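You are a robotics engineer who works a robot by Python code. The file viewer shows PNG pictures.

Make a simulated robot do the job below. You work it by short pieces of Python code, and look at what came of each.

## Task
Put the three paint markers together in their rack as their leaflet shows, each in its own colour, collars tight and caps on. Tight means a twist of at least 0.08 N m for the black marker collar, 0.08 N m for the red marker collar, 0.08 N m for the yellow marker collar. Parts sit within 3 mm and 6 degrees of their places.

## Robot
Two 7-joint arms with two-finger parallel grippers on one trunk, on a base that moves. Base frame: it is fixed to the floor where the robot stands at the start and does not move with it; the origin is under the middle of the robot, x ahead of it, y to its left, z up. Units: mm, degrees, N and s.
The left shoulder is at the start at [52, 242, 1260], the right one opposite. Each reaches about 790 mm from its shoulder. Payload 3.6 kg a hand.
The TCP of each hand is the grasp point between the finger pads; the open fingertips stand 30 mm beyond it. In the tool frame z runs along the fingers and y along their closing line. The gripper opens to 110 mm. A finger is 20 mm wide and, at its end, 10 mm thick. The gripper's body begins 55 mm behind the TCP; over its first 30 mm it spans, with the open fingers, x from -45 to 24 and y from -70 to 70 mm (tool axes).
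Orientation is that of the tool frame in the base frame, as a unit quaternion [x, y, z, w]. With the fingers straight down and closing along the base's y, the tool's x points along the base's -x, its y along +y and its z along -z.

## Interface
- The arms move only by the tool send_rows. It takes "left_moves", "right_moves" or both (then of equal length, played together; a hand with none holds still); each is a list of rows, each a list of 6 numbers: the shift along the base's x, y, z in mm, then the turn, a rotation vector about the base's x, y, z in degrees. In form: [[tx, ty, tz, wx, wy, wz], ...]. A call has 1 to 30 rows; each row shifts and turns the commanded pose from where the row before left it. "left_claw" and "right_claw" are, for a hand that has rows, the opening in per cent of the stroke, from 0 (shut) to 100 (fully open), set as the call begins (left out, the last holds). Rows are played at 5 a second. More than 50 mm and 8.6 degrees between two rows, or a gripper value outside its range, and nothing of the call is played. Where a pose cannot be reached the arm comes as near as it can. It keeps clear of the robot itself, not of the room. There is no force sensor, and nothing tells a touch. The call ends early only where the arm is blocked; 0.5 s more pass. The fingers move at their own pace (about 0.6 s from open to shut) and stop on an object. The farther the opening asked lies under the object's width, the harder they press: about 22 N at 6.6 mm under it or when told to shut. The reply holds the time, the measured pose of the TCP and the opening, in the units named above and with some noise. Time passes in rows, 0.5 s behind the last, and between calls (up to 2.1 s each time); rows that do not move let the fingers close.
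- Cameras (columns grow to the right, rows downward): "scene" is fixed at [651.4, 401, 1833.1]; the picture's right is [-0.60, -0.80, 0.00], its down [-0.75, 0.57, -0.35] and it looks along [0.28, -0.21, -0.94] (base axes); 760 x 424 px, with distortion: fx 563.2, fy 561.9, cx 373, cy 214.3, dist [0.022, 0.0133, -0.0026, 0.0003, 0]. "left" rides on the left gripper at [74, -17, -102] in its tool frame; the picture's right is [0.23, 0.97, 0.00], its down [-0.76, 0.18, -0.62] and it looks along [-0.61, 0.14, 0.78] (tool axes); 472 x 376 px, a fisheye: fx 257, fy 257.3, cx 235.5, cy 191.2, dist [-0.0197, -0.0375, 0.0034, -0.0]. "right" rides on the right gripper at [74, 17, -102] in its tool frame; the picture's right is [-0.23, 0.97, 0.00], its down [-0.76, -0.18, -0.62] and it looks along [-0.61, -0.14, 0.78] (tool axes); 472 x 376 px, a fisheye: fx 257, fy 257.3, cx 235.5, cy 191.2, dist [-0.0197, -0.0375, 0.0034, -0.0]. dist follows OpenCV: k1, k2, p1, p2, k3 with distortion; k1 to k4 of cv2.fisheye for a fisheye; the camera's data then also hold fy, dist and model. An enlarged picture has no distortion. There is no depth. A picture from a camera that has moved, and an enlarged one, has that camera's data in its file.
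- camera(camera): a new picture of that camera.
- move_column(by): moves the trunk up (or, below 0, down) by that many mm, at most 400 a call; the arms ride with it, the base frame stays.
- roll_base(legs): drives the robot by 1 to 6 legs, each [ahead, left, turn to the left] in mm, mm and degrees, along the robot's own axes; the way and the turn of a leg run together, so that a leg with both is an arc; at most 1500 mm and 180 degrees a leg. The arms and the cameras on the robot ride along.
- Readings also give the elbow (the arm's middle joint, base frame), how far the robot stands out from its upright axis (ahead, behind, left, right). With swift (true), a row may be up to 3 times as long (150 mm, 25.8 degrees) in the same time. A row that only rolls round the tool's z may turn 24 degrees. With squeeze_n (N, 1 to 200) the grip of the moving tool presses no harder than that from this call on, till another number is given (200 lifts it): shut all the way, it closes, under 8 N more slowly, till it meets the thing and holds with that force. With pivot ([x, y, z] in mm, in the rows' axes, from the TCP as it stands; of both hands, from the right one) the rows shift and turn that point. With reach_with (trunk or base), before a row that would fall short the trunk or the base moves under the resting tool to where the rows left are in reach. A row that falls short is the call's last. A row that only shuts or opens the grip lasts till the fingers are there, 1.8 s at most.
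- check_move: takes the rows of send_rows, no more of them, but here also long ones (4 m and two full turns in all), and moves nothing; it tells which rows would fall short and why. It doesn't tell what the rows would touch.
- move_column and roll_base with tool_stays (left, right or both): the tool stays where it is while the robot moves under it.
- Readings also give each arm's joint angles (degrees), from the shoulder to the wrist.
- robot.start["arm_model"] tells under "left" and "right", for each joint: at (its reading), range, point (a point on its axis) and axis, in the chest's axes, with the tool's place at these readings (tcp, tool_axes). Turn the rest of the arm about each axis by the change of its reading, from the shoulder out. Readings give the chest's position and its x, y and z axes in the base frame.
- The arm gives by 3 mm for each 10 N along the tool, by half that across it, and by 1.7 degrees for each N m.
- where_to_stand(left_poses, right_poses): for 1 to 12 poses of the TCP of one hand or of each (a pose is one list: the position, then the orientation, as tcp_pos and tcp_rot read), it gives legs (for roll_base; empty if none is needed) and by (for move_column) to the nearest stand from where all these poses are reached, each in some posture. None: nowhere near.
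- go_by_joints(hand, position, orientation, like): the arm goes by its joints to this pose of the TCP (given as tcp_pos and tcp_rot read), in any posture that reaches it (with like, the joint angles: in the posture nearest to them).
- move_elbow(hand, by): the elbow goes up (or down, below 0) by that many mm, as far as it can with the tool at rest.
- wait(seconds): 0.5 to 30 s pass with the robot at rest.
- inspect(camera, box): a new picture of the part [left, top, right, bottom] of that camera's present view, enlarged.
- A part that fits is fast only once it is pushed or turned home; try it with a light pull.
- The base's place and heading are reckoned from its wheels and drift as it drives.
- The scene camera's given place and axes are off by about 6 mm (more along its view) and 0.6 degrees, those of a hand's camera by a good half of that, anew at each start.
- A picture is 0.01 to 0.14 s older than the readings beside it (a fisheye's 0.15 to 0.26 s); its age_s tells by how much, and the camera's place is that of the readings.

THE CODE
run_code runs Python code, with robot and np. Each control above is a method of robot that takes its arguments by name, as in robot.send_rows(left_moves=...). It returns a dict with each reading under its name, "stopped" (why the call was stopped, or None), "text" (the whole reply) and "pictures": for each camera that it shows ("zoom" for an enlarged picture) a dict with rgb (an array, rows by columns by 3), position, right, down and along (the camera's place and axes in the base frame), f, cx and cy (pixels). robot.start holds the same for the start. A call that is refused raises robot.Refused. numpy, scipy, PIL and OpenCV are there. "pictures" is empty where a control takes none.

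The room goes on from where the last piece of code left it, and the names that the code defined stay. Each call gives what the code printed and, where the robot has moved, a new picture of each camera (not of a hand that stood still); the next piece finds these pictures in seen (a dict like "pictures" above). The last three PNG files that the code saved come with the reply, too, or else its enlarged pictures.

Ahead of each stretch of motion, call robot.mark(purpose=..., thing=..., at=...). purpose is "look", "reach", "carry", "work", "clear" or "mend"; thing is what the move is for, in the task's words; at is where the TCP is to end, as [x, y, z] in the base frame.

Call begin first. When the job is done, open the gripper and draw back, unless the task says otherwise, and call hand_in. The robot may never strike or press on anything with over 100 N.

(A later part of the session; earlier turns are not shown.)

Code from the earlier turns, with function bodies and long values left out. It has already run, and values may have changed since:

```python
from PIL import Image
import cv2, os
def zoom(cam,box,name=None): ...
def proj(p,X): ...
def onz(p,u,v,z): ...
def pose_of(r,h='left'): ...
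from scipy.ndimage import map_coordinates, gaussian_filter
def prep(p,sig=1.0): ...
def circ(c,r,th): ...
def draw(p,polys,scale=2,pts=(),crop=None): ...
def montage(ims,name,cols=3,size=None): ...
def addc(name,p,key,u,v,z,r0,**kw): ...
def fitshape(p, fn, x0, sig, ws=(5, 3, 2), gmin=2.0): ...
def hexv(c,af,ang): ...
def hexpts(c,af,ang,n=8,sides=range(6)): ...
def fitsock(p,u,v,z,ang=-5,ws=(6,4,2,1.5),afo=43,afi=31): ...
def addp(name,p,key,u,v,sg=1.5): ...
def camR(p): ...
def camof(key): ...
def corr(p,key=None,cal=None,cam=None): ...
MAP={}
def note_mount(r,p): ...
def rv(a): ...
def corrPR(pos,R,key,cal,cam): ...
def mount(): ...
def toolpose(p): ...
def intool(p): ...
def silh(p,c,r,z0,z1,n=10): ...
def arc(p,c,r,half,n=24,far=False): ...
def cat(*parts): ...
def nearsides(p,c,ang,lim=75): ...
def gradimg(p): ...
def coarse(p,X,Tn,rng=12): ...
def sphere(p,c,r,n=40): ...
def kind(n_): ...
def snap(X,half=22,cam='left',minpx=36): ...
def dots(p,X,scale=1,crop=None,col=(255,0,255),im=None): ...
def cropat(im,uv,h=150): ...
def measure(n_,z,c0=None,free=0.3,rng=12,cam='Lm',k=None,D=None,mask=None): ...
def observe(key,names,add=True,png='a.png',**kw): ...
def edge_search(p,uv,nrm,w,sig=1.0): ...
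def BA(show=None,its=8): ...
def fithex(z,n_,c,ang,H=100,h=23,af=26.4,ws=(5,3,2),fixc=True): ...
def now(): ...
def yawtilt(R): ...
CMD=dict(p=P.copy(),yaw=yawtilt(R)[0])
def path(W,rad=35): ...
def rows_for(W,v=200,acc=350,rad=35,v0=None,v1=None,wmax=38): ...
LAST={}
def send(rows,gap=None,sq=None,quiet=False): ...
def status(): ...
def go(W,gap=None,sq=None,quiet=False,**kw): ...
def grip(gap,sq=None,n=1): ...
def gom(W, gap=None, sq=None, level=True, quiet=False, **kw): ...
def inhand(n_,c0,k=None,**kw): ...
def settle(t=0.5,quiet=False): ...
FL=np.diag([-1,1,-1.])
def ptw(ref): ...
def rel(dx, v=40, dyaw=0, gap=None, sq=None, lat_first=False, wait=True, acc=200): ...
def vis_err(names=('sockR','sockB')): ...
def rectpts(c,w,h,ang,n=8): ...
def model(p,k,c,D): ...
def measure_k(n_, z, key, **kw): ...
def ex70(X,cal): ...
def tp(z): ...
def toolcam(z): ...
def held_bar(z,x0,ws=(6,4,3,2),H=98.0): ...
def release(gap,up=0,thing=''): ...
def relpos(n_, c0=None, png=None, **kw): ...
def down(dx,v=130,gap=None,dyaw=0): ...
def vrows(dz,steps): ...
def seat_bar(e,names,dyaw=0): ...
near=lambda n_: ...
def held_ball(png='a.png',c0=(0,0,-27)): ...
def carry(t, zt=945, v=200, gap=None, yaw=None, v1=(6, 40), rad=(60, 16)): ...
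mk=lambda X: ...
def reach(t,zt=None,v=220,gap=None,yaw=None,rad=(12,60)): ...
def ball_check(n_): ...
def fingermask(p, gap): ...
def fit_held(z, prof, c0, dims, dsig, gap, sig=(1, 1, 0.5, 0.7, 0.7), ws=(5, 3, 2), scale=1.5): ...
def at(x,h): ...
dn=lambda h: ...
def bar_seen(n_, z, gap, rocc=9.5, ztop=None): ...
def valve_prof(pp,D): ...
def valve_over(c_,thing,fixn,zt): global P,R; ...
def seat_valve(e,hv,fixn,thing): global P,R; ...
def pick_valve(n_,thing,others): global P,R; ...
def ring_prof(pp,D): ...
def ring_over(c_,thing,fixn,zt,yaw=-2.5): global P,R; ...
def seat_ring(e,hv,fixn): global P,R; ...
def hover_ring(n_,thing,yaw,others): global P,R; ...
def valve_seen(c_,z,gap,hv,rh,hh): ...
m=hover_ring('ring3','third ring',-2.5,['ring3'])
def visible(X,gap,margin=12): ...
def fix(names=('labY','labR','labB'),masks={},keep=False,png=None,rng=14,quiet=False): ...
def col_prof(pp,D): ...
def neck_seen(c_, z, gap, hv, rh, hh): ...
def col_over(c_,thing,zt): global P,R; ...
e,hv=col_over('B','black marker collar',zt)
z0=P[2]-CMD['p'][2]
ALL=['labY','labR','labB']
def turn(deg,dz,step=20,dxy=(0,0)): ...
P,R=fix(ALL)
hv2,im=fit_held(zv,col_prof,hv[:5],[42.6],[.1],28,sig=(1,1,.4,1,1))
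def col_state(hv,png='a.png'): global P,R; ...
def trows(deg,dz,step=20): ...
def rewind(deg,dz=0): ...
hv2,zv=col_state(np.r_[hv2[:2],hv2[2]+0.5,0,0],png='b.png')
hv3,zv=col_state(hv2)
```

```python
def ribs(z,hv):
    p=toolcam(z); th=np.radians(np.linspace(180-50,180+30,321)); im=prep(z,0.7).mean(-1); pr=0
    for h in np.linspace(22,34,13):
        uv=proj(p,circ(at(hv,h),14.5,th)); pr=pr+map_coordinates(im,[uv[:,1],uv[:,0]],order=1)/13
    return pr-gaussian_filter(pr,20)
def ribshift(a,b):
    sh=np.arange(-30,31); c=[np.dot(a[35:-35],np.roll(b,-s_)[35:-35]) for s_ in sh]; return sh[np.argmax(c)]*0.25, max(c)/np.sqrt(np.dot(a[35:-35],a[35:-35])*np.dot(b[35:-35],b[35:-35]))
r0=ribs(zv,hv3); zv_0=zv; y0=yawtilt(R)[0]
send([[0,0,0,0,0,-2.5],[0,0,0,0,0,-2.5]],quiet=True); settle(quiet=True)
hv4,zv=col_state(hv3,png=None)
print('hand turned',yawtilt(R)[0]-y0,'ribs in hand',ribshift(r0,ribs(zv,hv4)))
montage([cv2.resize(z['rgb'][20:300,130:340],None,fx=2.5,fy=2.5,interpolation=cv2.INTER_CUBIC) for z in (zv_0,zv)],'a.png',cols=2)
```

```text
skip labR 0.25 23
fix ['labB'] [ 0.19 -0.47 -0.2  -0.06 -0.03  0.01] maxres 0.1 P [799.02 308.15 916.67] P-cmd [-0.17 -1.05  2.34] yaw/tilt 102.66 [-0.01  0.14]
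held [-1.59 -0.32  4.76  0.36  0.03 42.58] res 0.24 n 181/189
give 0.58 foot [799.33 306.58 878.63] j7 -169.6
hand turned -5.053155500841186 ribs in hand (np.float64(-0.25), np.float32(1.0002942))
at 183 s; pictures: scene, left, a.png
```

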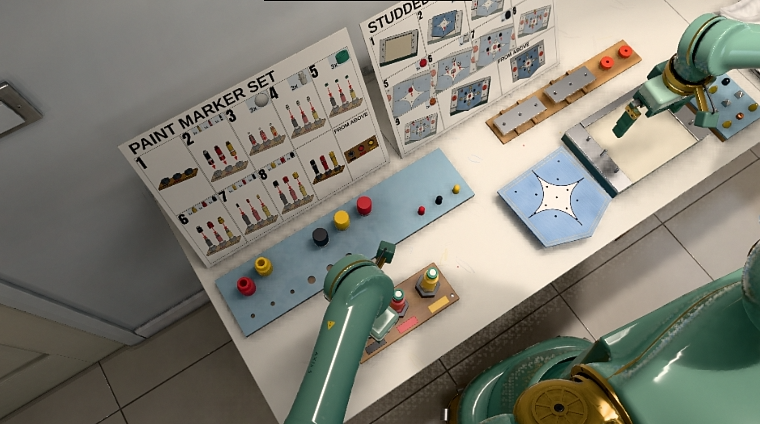

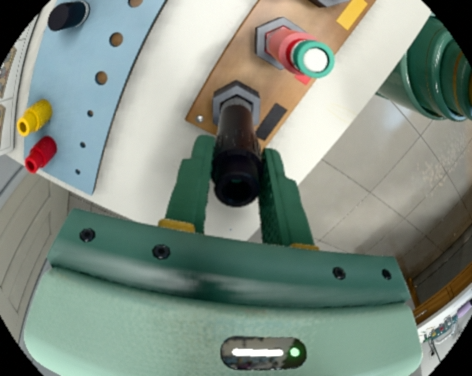

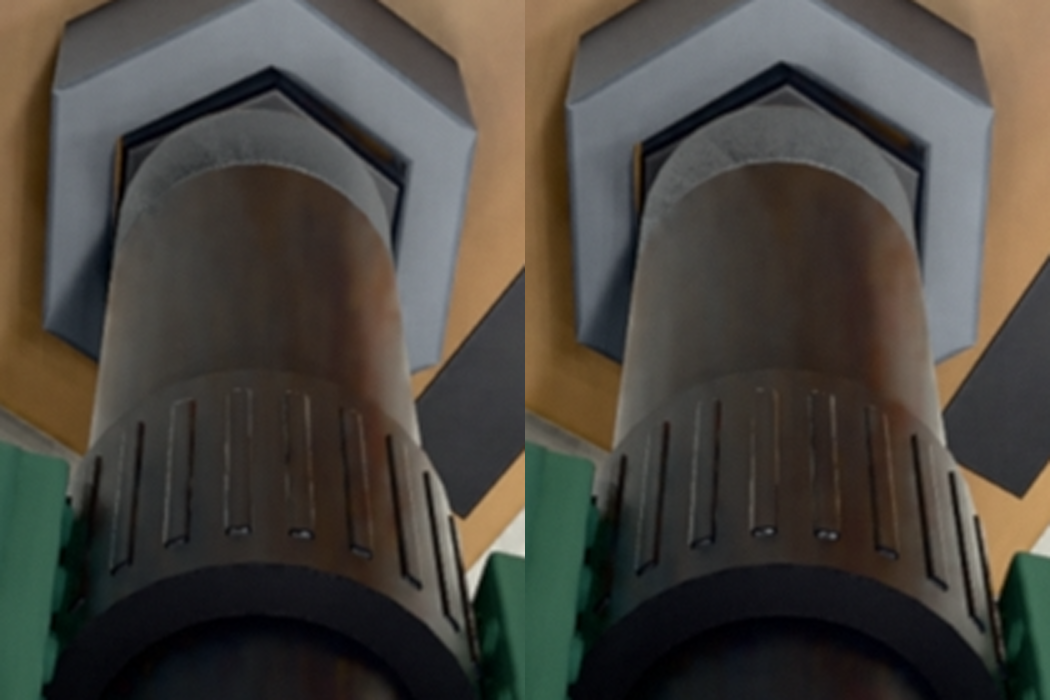

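```python
def rewind(deg,d=(0,0,0)):
    send([[0.]*6],gap=39,quiet=True)
    rows=trows(deg,d[2],23.5); n=len(rows)
    for a in rows: a[0]=d[0]/n; a[1]=d[1]/n
    send(rows,quiet=True)
    r=send([[0.]*6],gap=0,quiet=True); assert 26<r['left_finger_gap']<31
def stroke(hv,deg,dz,probe=6):
    # one clockwise stroke; its last few degrees are watched for slip of the ribs in the fingers
    settle(quiet=True); h0,z_a=col_state(hv,png=None); ra=ribs(z_a,h0)
    turn(-(deg-probe),dz); settle(quiet=True); h1,z_b=col_state(h0,png=None); rb=ribs(z_b,h1); print('slip in stroke (mod 15)',ribshift(ra,rb))
    send([[0,0,0,0,0,-probe/2]]*2,quiet=True); settle(quiet=True); h2,z_c=col_state(h1,png=None); print('slip in last %g deg'%probe,ribshift(rb,ribs(z_c,h2)))
    montage([cv2.resize(z['rgb'][20:300,130:340],None,fx=2,fy=2,interpolation=cv2.INTER_CUBIC) for z in (z_a,z_b,z_c)],'a.png',cols=3)
    return h2
rewind(329,(-0.3,-0.7,0.3))
hv5=stroke(np.r_[-0.5,-0.2,4.6,0,0],326,-2.2)
```

```text
fix ['labR', 'labB'] [-0.34 -0.13  0.11 -0.01  0.04 -0.01] maxres 0.3 P [798.55 308.07 916.31] P-cmd [-0.34 -0.43  1.68] yaw/tilt 71.90 [-0.   -0.04]
held [-1.05 -0.16  5.18  0.01  0.36 42.59] res 0.18 n 163/188
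give -0.07 foot [798.32 306.77 878.69] j7 159.7
  skip labR 0.26 24
fix ['labY', 'labB'] [-0.58 -0.6   0.45 -0.06  0.08  0.04] maxres 0.3 P [798.61 307.96 914.31] P-cmd [-0.28 -0.54  1.88] yaw/tilt 112.15 [-0.18  0.07]
held [-1.33 -0.28  5.35  0.25 -0.14 42.58] res 0.20 n 180/188
give 0.12 foot [799.11 306.74 876.87] j7 -160.7
slip in stroke (mod 15) (np.float64(-1.25), np.float32(1.047322))
  skip labR 0.25 22
fix ['labY', 'labB'] [-0.75 -0.29 -0.07 -0.03  0.07  0.01] maxres 0.2 P [798.82 308.26 914.35] P-cmd [-0.07 -0.24  1.92] yaw/tilt 106.20 [-0.13  0.27]
held [-1.19 -0.24  5.32  0.18  0.17 42.58] res 0.19 n 179/188
give 0.16 foot [799.12 306.93 876.88] j7 -166.6
slip in last 6 deg (np.float64(-0.25), np.float32(1.0014764))
at 194 s; pictures: scene, left, a.png
```

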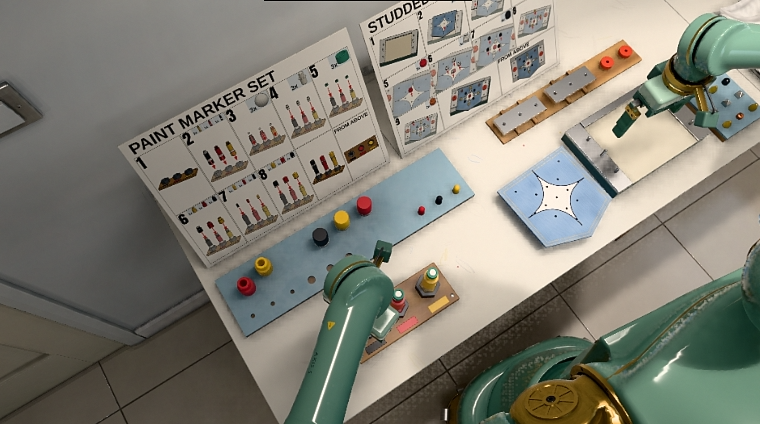

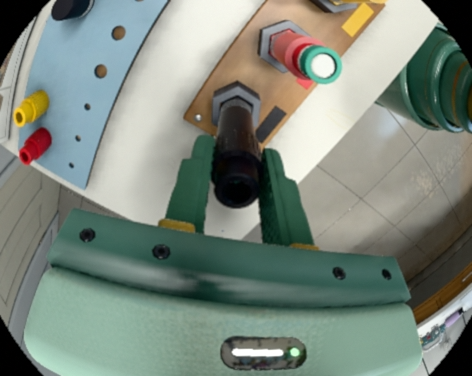

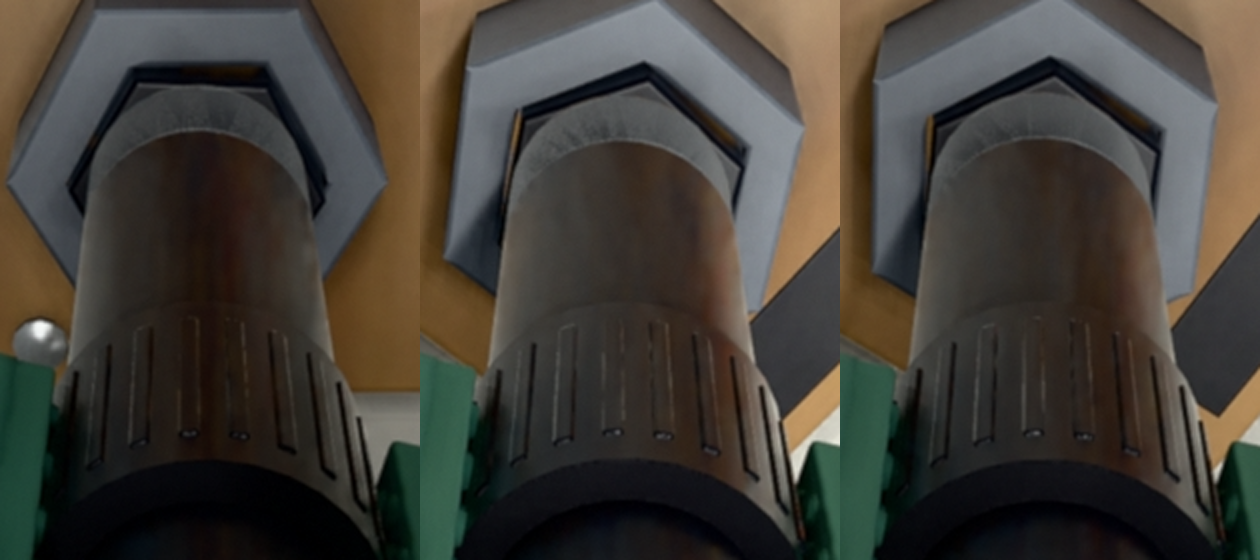

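```python
rewind(240,(0,0,0))
hv6=stroke(hv5,236,-1.2)
```

```text
fix ['labY', 'labR', 'labB'] [ 0.41 -0.97  0.32 -0.08 -0.05 -0.  ] maxres 1.1 P [798.32 308.42 914.24] P-cmd [-0.57 -0.08  1.81] yaw/tilt -14.16 [-0.16 -0.25]
held [-1.53 -0.53  4.82  0.09 -1.32 42.6 ] res 0.55 n 80/188
give 0.06 foot [797.84 308.   876.28] j7 73.5
  skip labR 0.38 25
fix ['labY', 'labB'] [ 1.13 -0.24 -0.45 -0.03 -0.13  0.01] maxres 0.2 P [798.84 308.08 913.09] P-cmd [-0.05 -0.42  1.86] yaw/tilt 116.16 [-0.09  0.39]
held [-1.95 -0.62  4.63  1.06 -2.9  42.55] res 0.58 n 103/187
give 0.10 foot [798.33 308.14 874.99] j7 -156.3
slip in stroke (mod 15) (np.float64(6.0), np.float32(0.8399816))
  skip labR 0.23 28
fix ['labY', 'labB'] [-0.35 -0.49  0.07 -0.06  0.04  0.  ] maxres 0.3 P [798.89 307.67 912.86] P-cmd [ 0.   -0.83  1.63] yaw/tilt 110.21 [0.08 0.27]
held [-1.93 -0.82  4.7   1.36 -3.28 42.59] res 0.54 n 98/189
give -0.13 foot [798.35 308.14 874.84] j7 -162.1
slip in last 6 deg (np.float64(6.0), np.float32(0.8172796))
at 203 s; pictures: scene, left, a.png
```

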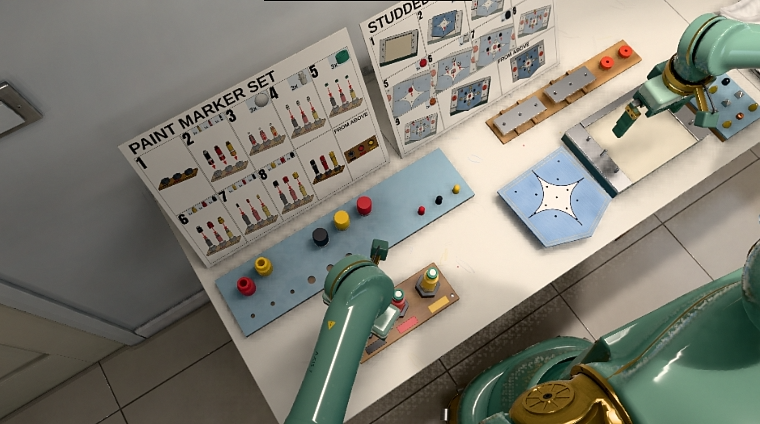

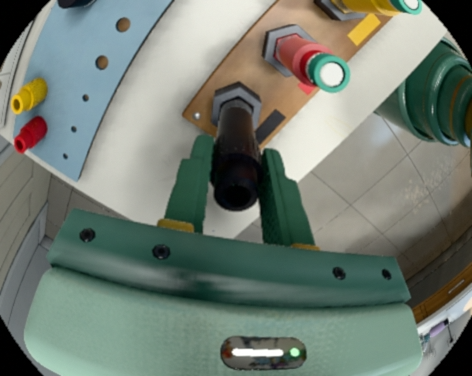

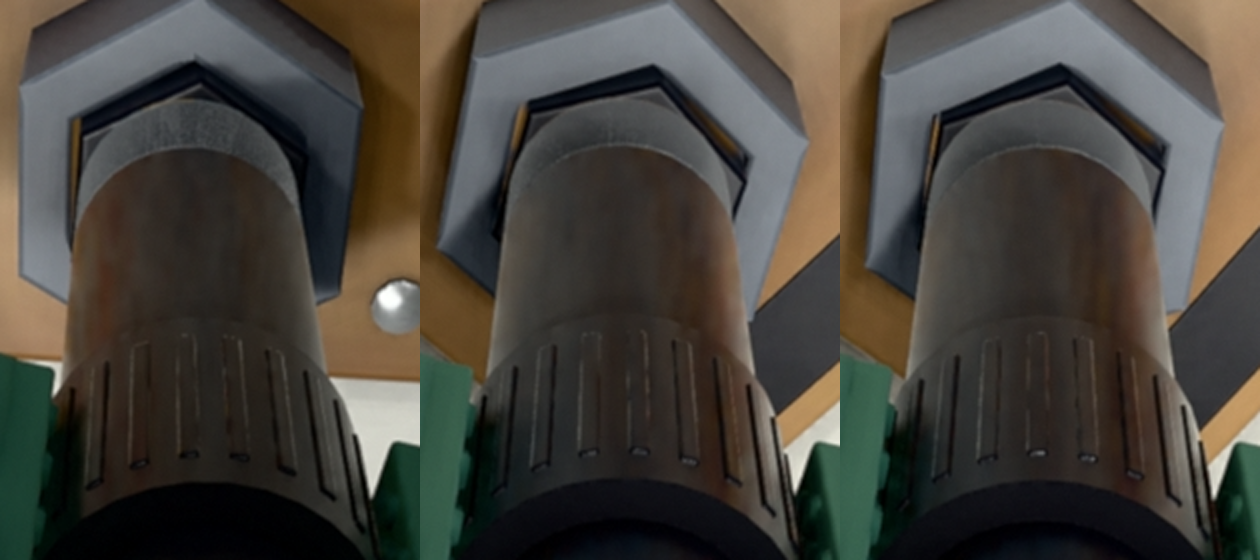

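```python
def flowpose(za,zb):
    # small pose change of the camera between two pictures of the same still scene, from the labels and socket edges
    pass
def grab(names):
    out={}
    for n_ in names:
        if visible(MAP[n_],LAST['r']['left_finger_gap']) :
            z=snap(MAP[n_],half=26); m=measure(n_,z,free=0.1,rng=14)
            if m['res']<0.5 and m['n']>0.7*m['N']:
                out[n_]=np.array([(m['uv'][0]-z['cx'])/z['f'],(m['uv'][1]-z['cy'])/z['f'],1.0])
    return out,now()[2]
def yaw_of(g,p):
    c=corr(p,None); Rc=camR(c); o=c['position']; X={n_:o+(Rc@d_)*(MAP[n_][2]-o[2])/(Rc@d_)[2] for n_,d_ in g.items()}; return X
FE=['labY','labR','labB','capB','capY','colY','colR']
g0,p0_=grab(FE); j0=LAST['r']['left_joint angles']; print(list(g0), yawtilt(toolpose(p0_)[1]))
robot.mark(purpose='clear',thing='black marker collar',at=[798.5,308,960])
send([[0.]*6],gap=42,quiet=True); settle(quiet=True)
g1,p1_=grab(FE); print(list(g1),yawtilt(toolpose(p1_)[1]),j0,LAST['r']['left_joint angles'])
Xa=yaw_of(g0,p0_); Xb=yaw_of(g1,p0_); ks=[k for k in Xa if k in Xb]
A=np.array([Xa[k][:2] for k in ks]); B=np.array([Xb[k][:2] for k in ks]); print(ks,B-A)
a=A-A.mean(0); b=B-B.mean(0); print('hand turned on release, deg',-np.degrees(np.arctan2(np.cross(a,b).sum(),(a*b).sum())))
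P,R=fix(ALL); zv=zoom('left',[180,85,295,215])
hv7,im=fit_held(zv,col_prof,[0.8,-0.2,5.7],[42.6],[.1],42,sig=(2,1,.6,1,1),ws=(10,6,3,2)); Image.fromarray(im).save('a.png'); print('top',P+R@FL@hv7[:3],'foot',P+R@FL@at(hv7,42.8))
```

```text
['labY', 'labB', 'colY', 'colR'] (np.float64(110.21273979651805), array([0.14, 0.23]))
['labY', 'labB', 'colY', 'colR'] (np.float64(109.74141966699726), array([0.2 , 0.18])) [40.1, 89.4, -33.5, 131.7, 119.5, -104.9, -162.1] [40.0, 89.4, -33.5, 131.6, 119.6, -104.9, -162.7]
['labY', 'labB', 'colY', 'colR'] [[ 1.15 -1.08]
 [ 0.07 -1.08]
 [-0.67  1.11]
 [-1.05  0.99]]
hand turned on release, deg -0.49471344195561373
  skip labR 0.21 27
fix ['labY', 'labB'] [ 0.03 -0.94 -0.05 -0.11 -0.    0.01] maxres 0.2 P [798.66 308.38 913.08] P-cmd [-0.23 -0.12  1.85] yaw/tilt 109.75 [0.09 0.18]
held [-0.47  0.2   5.43  1.02 -1.07 42.55] res 0.71 n 120/200
top [798.64 307.86 918.51] foot [797.52 308.43 875.73]
at 205 s; pictures: scene, left, a.png
```

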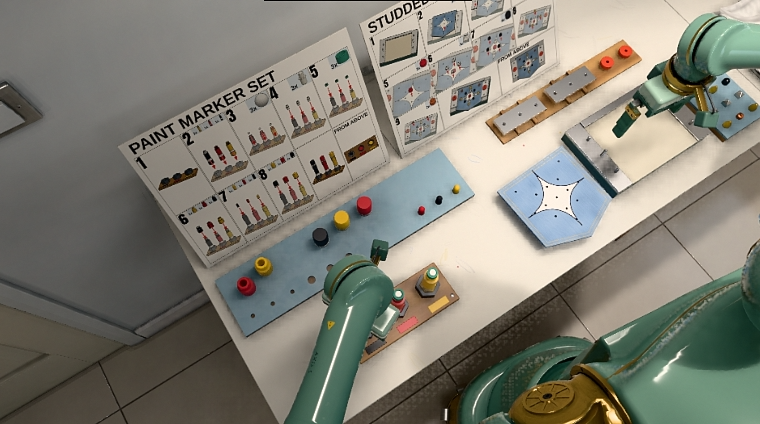

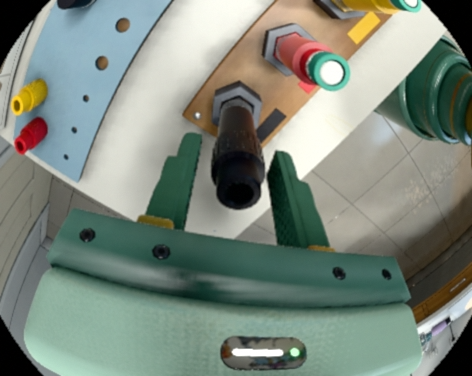

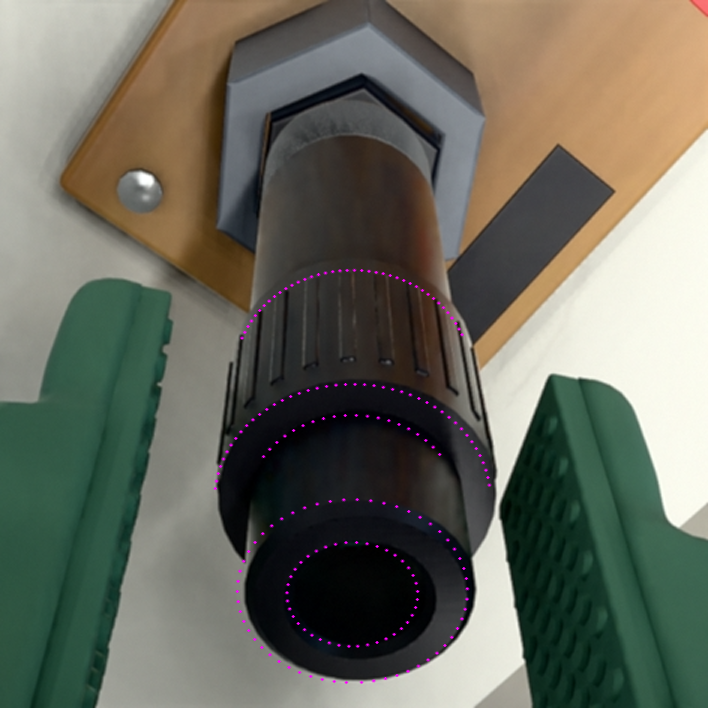

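```python
def reach_unwind(t,yaw,zt,gap=None,v=220):
    p0=CMD['p']; y0=CMD['yaw']; dy=yaw-y0
    go([[p0[0],p0[1],zt,y0+0.12*dy],[t[0],t[1],zt,y0+0.88*dy],[t[0],t[1],t[2]+12,yaw],[*t,yaw]],rad=[12,45,3],v=v,wmax=105,gap=gap,quiet=True); settle(quiet=True)
b=MAP['colR']; robot.mark(purpose='reach',thing='red marker collar',at=[b[0],b[1],830.5])
reach_unwind([b[0]+0.3,b[1]+1.0,876],56,968)
P,R=fix(['colR','colY','capB'],png='b.png',keep=False)
m=measure_k('colR',snap(b),'now',free=0.3); print(m['C'],m['d'],m['res'],'colY in tool',FL@R.T@(MAP['colY']-P)); status()
zs=zoom('scene',[345,262,450,345],'c.png')
```

```text
Traceback (most recent call last):
  File "code89", line 6, in <module>
    reach_unwind([b[0]+0.3,b[1]+1.0,876],56,968)
    ~~~~~~~~~~~~^^^^^^^^^^^^^^^^^^^^^^^^^^^^^^^^
  File "code89", line 4, in reach_unwind
    go([[p0[0],p0[1],zt,y0+0.12*dy],[t[0],t[1],zt,y0+0.88*dy],[t[0],t[1],t[2]+12,yaw],[*t,yaw]],rad=[12,45,3],v=v,wmax=105,gap=gap,quiet=True); settle(quiet=True)
    ~~^^^^^^^^^^^^^^^^^^^^^^^^^^^^^^^^^^^^^^^^^^^^^^^^^^^^^^^^^^^^^^^^^^^^^^^^^^^^^^^^^^^^^^^^^^^^^^^^^^^^^^^^^^^^^^^^^^^^^^^^^^^^^^^^^^^^^^^^
  File "code29", line 39, in go
    def go(W,gap=None,sq=None,quiet=False,**kw): return send(rows_for(W,**kw),gap,sq,quiet)
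                                                        ~~~~^^^^^^^^^^^^^^^^^^^^^^^^^^^^^^^
  File "code29", line 31, in send
    r=robot.send_rows(**kw); a=np.array(rows[i:i+30]); CMD['p']=CMD['p']+a[:,:3].sum(0); CMD['yaw']+=a[:,5].sum(); LAST['r']=r
Refused: row 2 steps farther than a row can; nothing moved
at 205 s; pictures: scene
```

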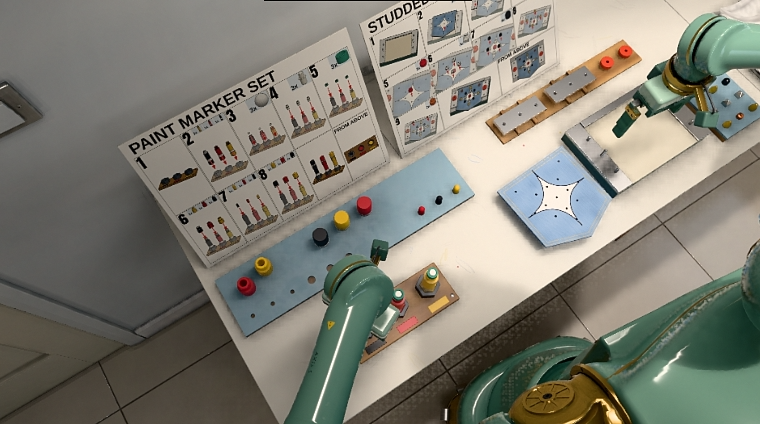

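```python
def send(rows,gap=None,sq=None,quiet=False,swift=False):
    for i in range(0,len(rows),30):
        kw=dict(left_moves=rows[i:i+30])
        if gap is not None: kw['left_claw']=float(np.clip(gap/1.1,0,100))
        if sq is not None: kw['squeeze_n']=sq
        if swift: kw['swift']=True
        r=robot.send_rows(**kw); a=np.array(rows[i:i+30]); CMD['p']=CMD['p']+a[:,:3].sum(0); CMD['yaw']+=a[:,5].sum(); LAST['r']=r
        if r['stopped']: print('STOPPED',r['stopped'],r['text']); raise RuntimeError('stopped')
    if not quiet: status()
    return r
def reach_unwind(t,yaw,zt,gap=None,v=200):
    p0=CMD['p']; y0=CMD['yaw']; dy=yaw-y0
    rows=rows_for([[p0[0],p0[1],zt,y0+0.12*dy],[t[0],t[1],zt,y0+0.88*dy],[t[0],t[1],t[2]+12,yaw],[*t,yaw]],rad=[14,45,3],v=v,wmax=100)
    print(len(rows),np.abs(np.array(rows)).max(0),robot.check_move(left_moves=rows[:30])['text'])
    send(rows,gap=gap,quiet=True,swift=True); settle(quiet=True)
reach_unwind([b[0]+0.3,b[1]+1.0,876],56,975)
P,R=fix(['colR','colY','capB'],png='b.png',keep=False)
m=measure_k('colR',snap(b),'now',free=0.3); print(m['C'],m['d'],m['res'],'colY in tool',FL@R.T@(MAP['colY']-P)); status()
zs=zoom('scene',[345,262,450,345],'c.png')
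```

```text
19 [15.96 10.59 34.14  0.    0.   19.37] every row is in reach
fix ['colR', 'colY'] [-0.99 -0.54 -0.15 -0.03  0.06 -0.01] maxres 0.3 P [990.71 435.33 878.42] P-cmd [ 0.25 -0.34  2.42] yaw/tilt 55.73 [0.15 0.24]
[990.15 434.67 834.02] [-0.01 -0.01  0.  ] 0.09572822387024864 colY in tool [-32.29 -36.34 -44.25]
t 209.4 P [991.8  435.93 878.63] P-cmd [1.34 0.25 2.63] yaw 55.74 (-0.26) tilt [0.18 0.18] gap 41.9 j7 104.2 read-P [-1.5   0.27  0.07]
at 209 s; pictures: scene, left, b.png, c.png
```

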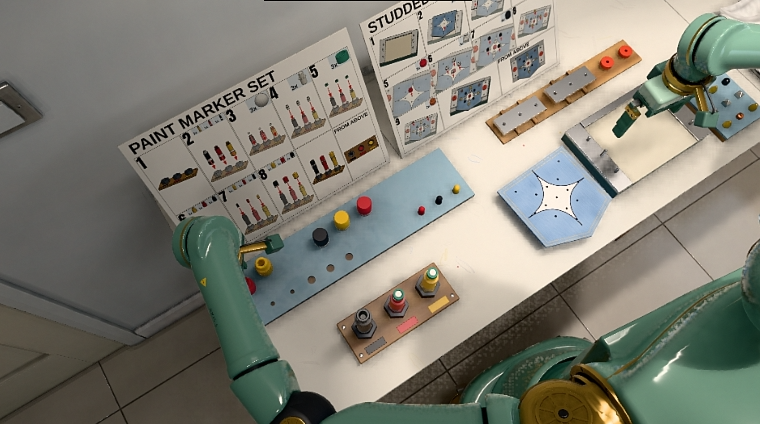

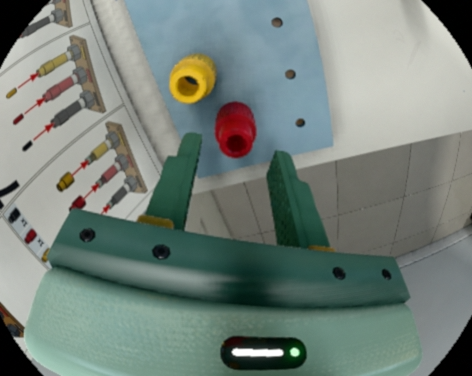

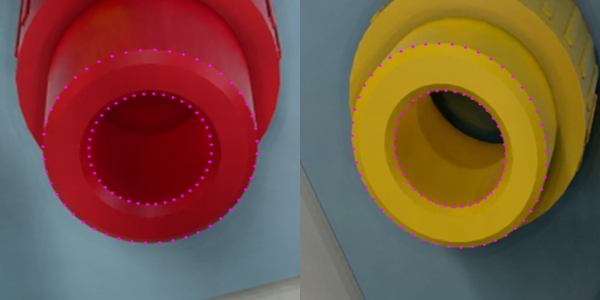

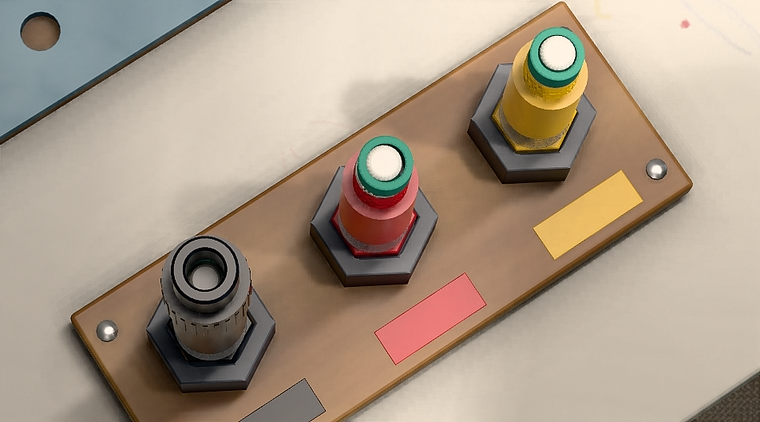

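```python
def fit_held(z,prof,c0,dims,dsig,gap,sig=(1,1,.5,.7,.7),ws=(4,3,2),scale=1.5,rng=14):
    p=toolcam(z); c0=np.array(c0,float); x0=np.r_[c0,np.zeros(5-len(c0)),dims]
    def full(x):
        X,Tn=prof(dict(position=p['position']-x[:3]),x[5:]); Rt=rv(np.array([x[3],x[4],0])); return X@Rt.T+x[:3],Tn@Rt.T
    mk=fingermask(p,gap)(full(x0)[0]); fn=lambda x:tuple(a[mk] for a in full(x))
    if rng:
        sh=coarse(p,*fn(x0),rng); x0[:3]=onz(p,*(proj(p,x0[:3])[0]+sh),x0[2])
    x,res,nn=fitshape(p,fn,x0,np.r_[sig,dsig],ws=ws)
    print('held',x,'res %.2f n %d/%d'%(res,nn,mk.sum())); return x,dots(p,fn(x)[0],scale)
def col_over(c_,thing,zt):
    global P,R
    b=MAP['bars'+c_]; robot.mark(purpose='carry',thing=thing,at=[b[0],b[1],921])
    carry([b[0]+0.6,b[1]+1.2,944.5],zt=975,rad=(60,20))
    P,R=fix(['labY','labR','labB'])
    zv=zoom('left',[180,85,295,215])
    hv,im=fit_held(zv,col_prof,[0,0,zt],[42.6],[.3],28,sig=(1,1,.4,1,1))
    C,X=neck_seen(c_,zv,28,hv,14.8,42.6); Image.fromarray(dots(corr(zv,'now'),X,1.5,col=(0,255,255),im=im)).save('a.png')
    e=C-(P+R@FL@at(hv,42.8)); print('e',e); return e,hv
def pick_col(C):
    off=P[2]-CMD['p'][2]
    down(np.array([C[0],C[1],830.8])-P,v=110)
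    r=grip(0,sq=12); assert 26<r['left_finger_gap']<31
    return 834.0-(0.4*now()[0][2]+0.6*(CMD['p'][2]+1.6))
zt=pick_col(m['C']); print(zt)
e,hv=col_over('R','red marker collar',zt); status()
```

```text
t 211.4 P [990.76 435.68 830.76] P-cmd [0.86 0.67 2.38] yaw 55.81 (-0.19) tilt [ 0.19 -0.08] gap 28.3 j7 99.3 read-P [-0.26 -0.48 -1.06]
3.706252165277192
fix ['labY', 'labR', 'labB'] [-0.66 -0.24  0.57 -0.    0.08  0.01] maxres 0.4 P [795.22 239.12 946.69] P-cmd [1.17 0.35 2.19] yaw/tilt 55.78 [0.3 0.1]
held [-0.36 -0.02  3.64 -0.36  0.26 42.46] res 0.21 n 187/188
barrel [793.36 237.43 890.04] d [-0.09 -0.14] res 0.27 n 98/98
e [ -1.72  -1.28 -17.49]
t 215.0 P [796.04 239.35 946.16] P-cmd [1.99 0.58 1.66] yaw 55.77 (-0.23) tilt [0.3  0.02] gap 27.9 j7 166.2 read-P [-1.64  0.05  0.34]
at 215 s; pictures: scene, left, a.png
```

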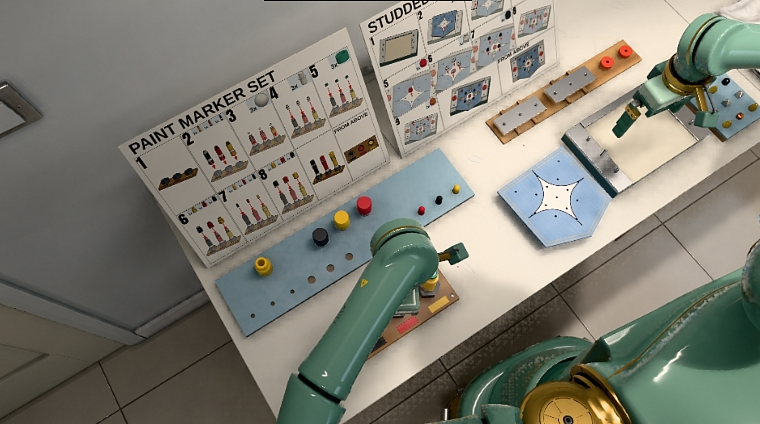

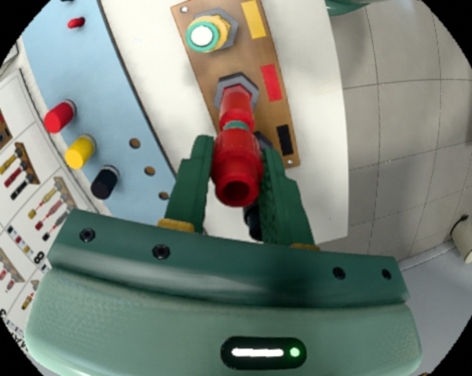

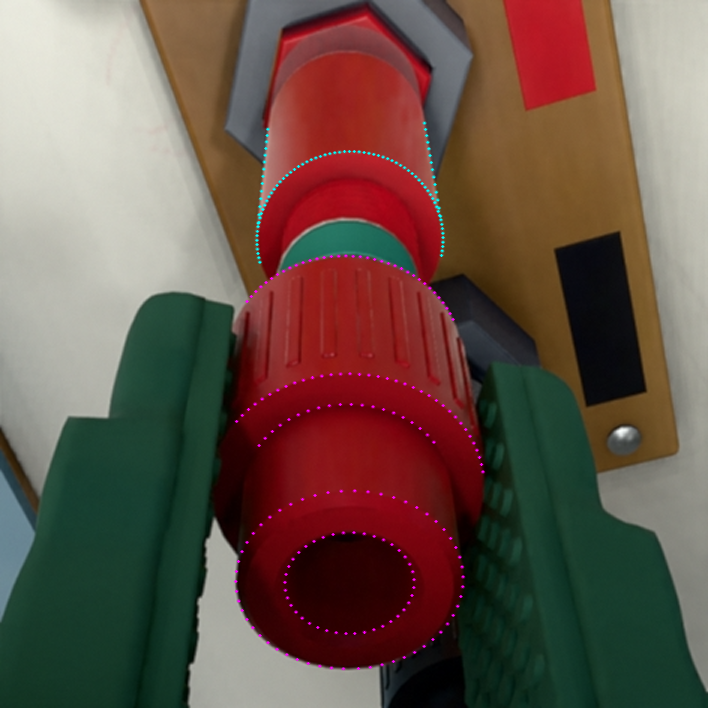

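```python
def set_collar(e,hv):
    global z0
    z0=P[2]-CMD['p'][2]
    send([[float(e[0]),float(e[1]),-1.0,0,0,0]]+vrows(e[2]+1.0-9.7,[2,3,4,4.5,4.5,4,2.5,1.5]),quiet=True); settle(quiet=True)
    h,_=col_state(hv,png='b.png'); f=(P+R@FL@at(h,42.8))[2]
    assert 881<f<883.6
    return h
h=set_collar(e,hv)
robot.mark(purpose='work',thing='red marker collar',at=[793.4,237.5,915])
turn(-328,-1.4,step=22); settle(quiet=True)
h,zv=col_state(h)
```

```text
fix ['labY', 'labR'] [-1.25  0.26  0.23  0.04  0.11  0.03] maxres 0.3 P [792.95 237.12 921.81] P-cmd [ 0.62 -0.37  4.49] yaw/tilt 55.79 [0.24 0.03]
held [-0.36 -0.09  3.67 -0.17  0.2  42.57] res 0.21 n 188/188
give 2.31 foot [792.82 236.74 882.67] j7 163.9
fix ['labY', 'labR'] [ 0.09 -0.55  0.16 -0.04 -0.01  0.07] maxres 0.7 P [793.   237.45 919.74] P-cmd [ 0.68 -0.04  3.82] yaw/tilt 87.90 [-0.04  0.11]
held [-0.39 -0.14  4.02 -0.12  0.2  42.52] res 0.27 n 185/188
give 1.63 foot [793.14 236.88 880.96] j7 -151.0
at 222 s; pictures: scene, left, b.png, a.png
```

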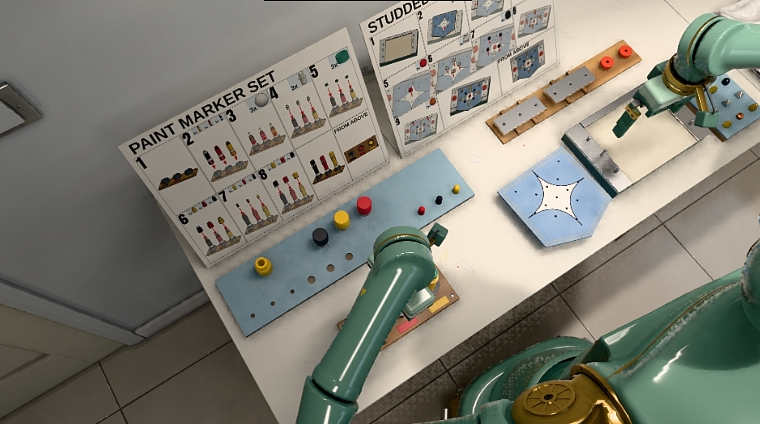

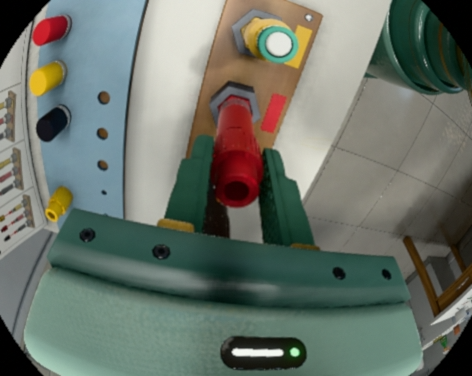

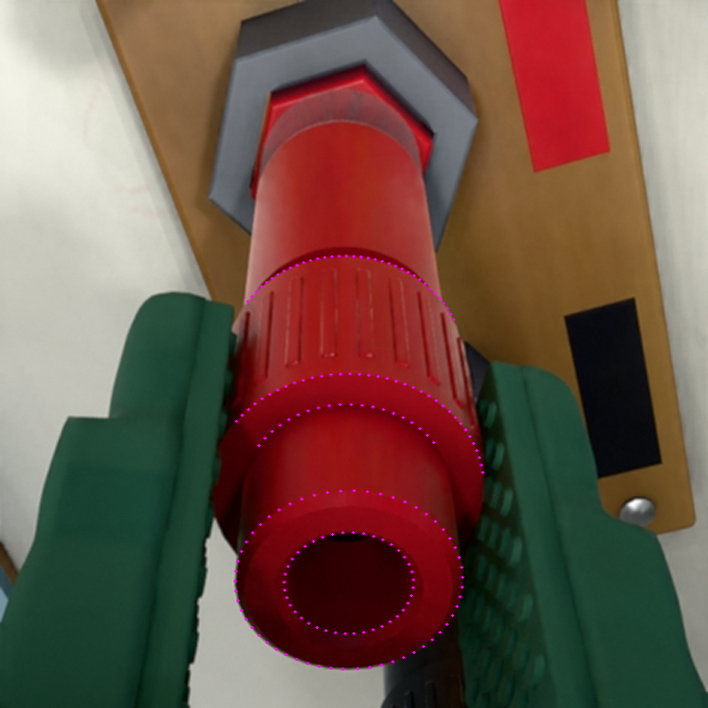

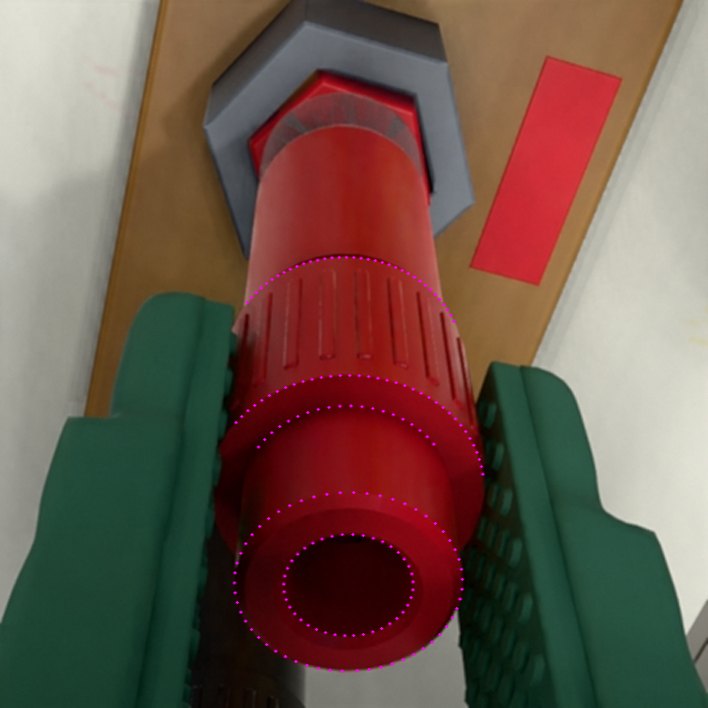

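```python
def more(h,deg,dzr):
    rewind(deg,(0,0,dzr)); turn(-deg,-deg/180.,step=22); settle(quiet=True)
    return col_state(np.r_[h[:3],0,0])
h,zv=more(h,328,1.4)
h,zv=more(h,328,0)
```

```text
fix ['labY', 'labR'] [ 0.87 -0.29  0.26 -0.03 -0.07 -0.07] maxres 0.8 P [792.6  237.57 917.14] P-cmd [0.27 0.08 1.64] yaw/tilt 87.99 [0.11 0.09]
held [ 0.15 -0.15  4.51 -0.17  0.63 42.57] res 0.25 n 178/188
give -0.54 foot [792.81 237.32 878.84] j7 -151.6
fix ['labY', 'labR'] [ 0.5  -0.26 -0.12 -0.02 -0.06  0.02] maxres 0.3 P [792.58 236.93 916.44] P-cmd [ 0.25 -0.56  2.77] yaw/tilt 87.72 [ 0.15 -0.13]
held [-0.37 -0.21  3.86 -0.02  0.2  42.56] res 0.22 n 178/188
give 0.58 foot [792.88 236.5  877.5 ] j7 -153.2
at 240 s; pictures: scene, left, a.png
```

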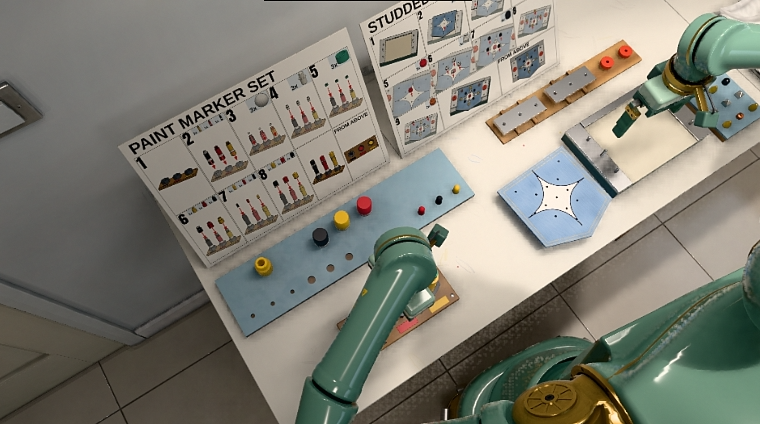

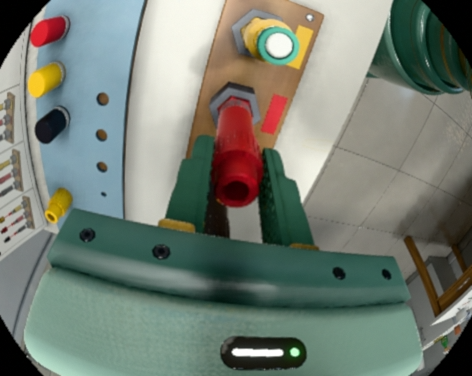

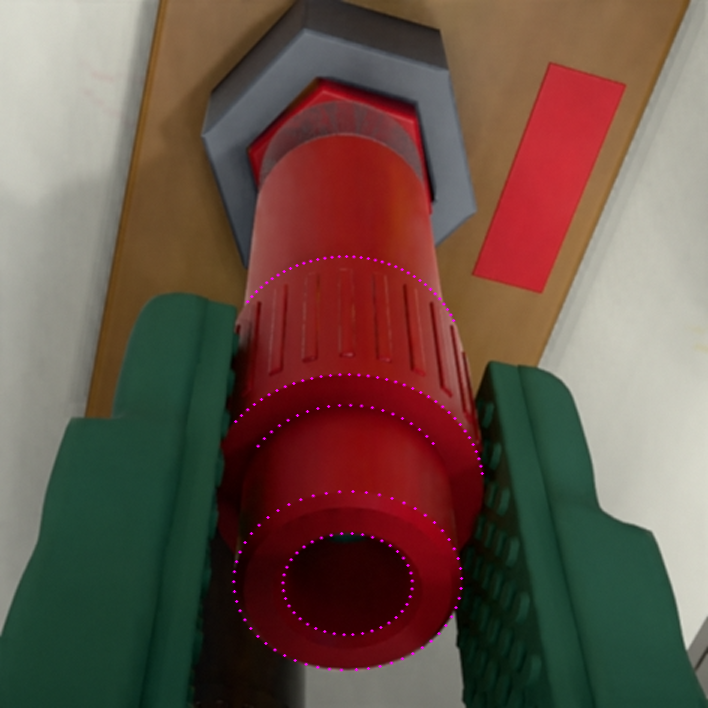

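```python
def last_stroke(h,deg,probe=6):
    rewind(deg,(0,0,0)); turn(-(deg-probe),-1.2,step=22); settle(quiet=True)
    h1,z_b=col_state(np.r_[h[:3],0,0],png=None); rb=ribs(z_b,h1)
    send([[0,0,0,0,0,-probe/2]]*2,quiet=True); settle(quiet=True); h2,z_c=col_state(h1,png=None); s_=ribshift(rb,ribs(z_c,h2)); print('slip in last %g deg'%probe,s_)
    montage([cv2.resize(z['rgb'][20:300,130:340],None,fx=2,fy=2,interpolation=cv2.INTER_CUBIC) for z in (z_b,z_c)],'a.png',cols=2)
    return h2,s_[0]
def let_go_gauge(thing):
    g0,p0_=grab(FE); j0=LAST['r']['left_joint angles'][6]
    robot.mark(purpose='clear',thing=thing,at=[float(v) for v in CMD['p']+[0,0,50]])
    send([[0.]*6],gap=42,quiet=True); settle(quiet=True)
    g1,p1_=grab(FE); Xa=yaw_of(g0,p0_); Xb=yaw_of(g1,p0_); ks=[k for k in Xa if k in Xb]
    A=np.array([Xa[k][:2] for k in ks]); B=np.array([Xb[k][:2] for k in ks]); a=A-A.mean(0); b=B-B.mean(0)
    t=-np.degrees(np.arctan2((a[:,0]*b[:,1]-a[:,1]*b[:,0]).sum(),(a*b).sum())); print(ks,'spring back %.2f deg = %.2f Nm'%(t,-t/1.7),'j7',j0,LAST['r']['left_joint angles'][6],'reported',yawtilt(toolpose(p1_)[1])[0]-yawtilt(toolpose(p0_)[1])[0])
h,sl=last_stroke(h,260)
if sl>4: let_go_gauge('red marker collar')
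```

```text
skip labY 0.19 28
fix ['labR'] [ 0.06 -0.69 -0.22 -0.08 -0.01  0.02] maxres 0.2 P [793.13 237.67 914.73] P-cmd [0.81 0.18 2.26] yaw/tilt 93.96 [0.01 0.1 ]
held [ 0.11 -0.25  4.27  0.1   0.51 42.56] res 0.21 n 182/188
give 0.08 foot [793.26 237.42 876.21] j7 -148.5
fix ['labY', 'labR'] [-0.23 -0.12  0.36  0.01  0.03  0.03] maxres 0.4 P [793.25 236.97 914.98] P-cmd [ 0.93 -0.52  2.51] yaw/tilt 87.99 [0.13 0.17]
held [ 0.02 -0.21  4.42  0.    0.41 42.55] res 0.24 n 180/188
give 0.32 foot [793.33 236.77 876.6 ] j7 -153.8
slip in last 6 deg (np.float64(6.0), np.float32(0.9061907))
['labY', 'labR', 'capB', 'capY'] spring back -0.50 deg = 0.29 Nm j7 -153.8 -154.1 reported -0.3996687013198965
at 251 s; pictures: scene, left, a.png
```

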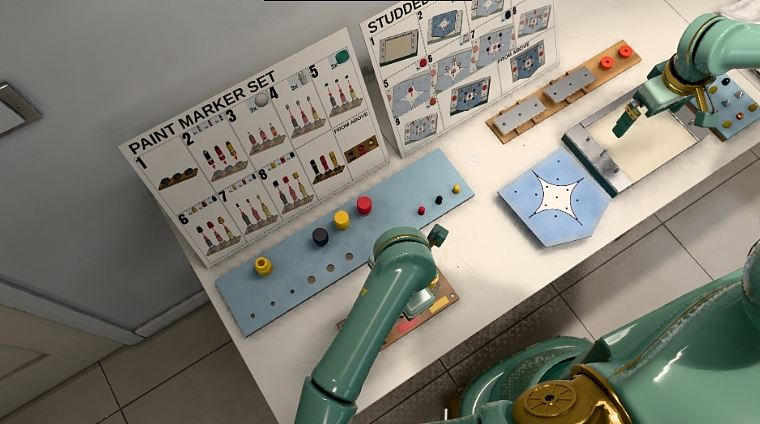

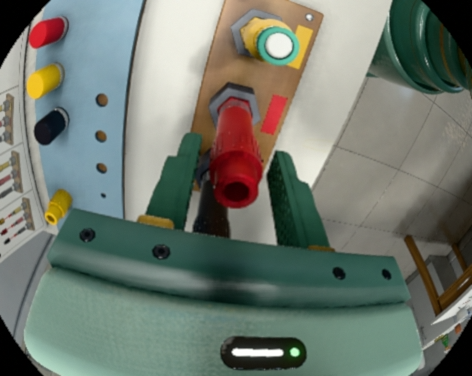

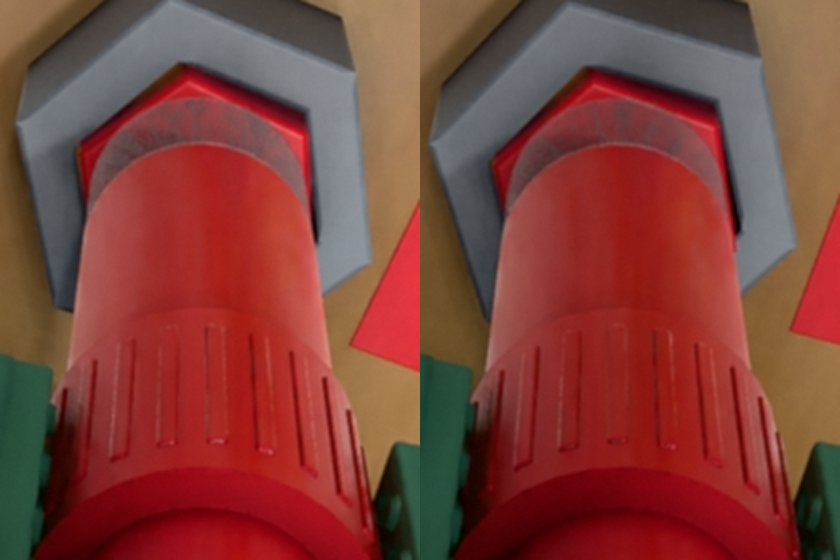

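```python
P,R=fix(ALL)
def hex_in_socket(c_,a0=-6,png=None):
    c=MAP['sock'+c_]; z=snap(c+[0,0,3],half=22,minpx=30); p=corr(z,'now'); sides=nearsides(p,c,a0,65)
    def fn(x): return cat(hexpts([x[0],x[1],817.0],25.6,x[2],sides=sides,n=16))
    best=None
    x,res,nn=fitshape(p,fn,[c[0],c[1],a0],[.7,.7,4],ws=(5,3,2))
    print(c_,'hex',x,'res %.2f'%res,nn,'turned by %.1f'%(x[2]+4.55))
    return draw(z,[proj(p,hexv([x[0],x[1],817.0],25.6,x[2])),proj(p,hexv(c,27.4,-4.55))],1.6),z
im,z=hex_in_socket('R')
montage([im,draw(z,[],1.6)],'a.png',cols=2)
```

```text
fix ['labY', 'labR'] [-0.2  -0.39  0.8  -0.01  0.04  0.03] maxres 0.9 P [792.78 237.08 914.79] P-cmd [ 0.45 -0.41  2.32] yaw/tilt 87.58 [0.12 0.19]
R hex [792.79 237.14  -7.1 ] res 0.30 31 turned by -2.5
at 251 s; pictures: a.png
```

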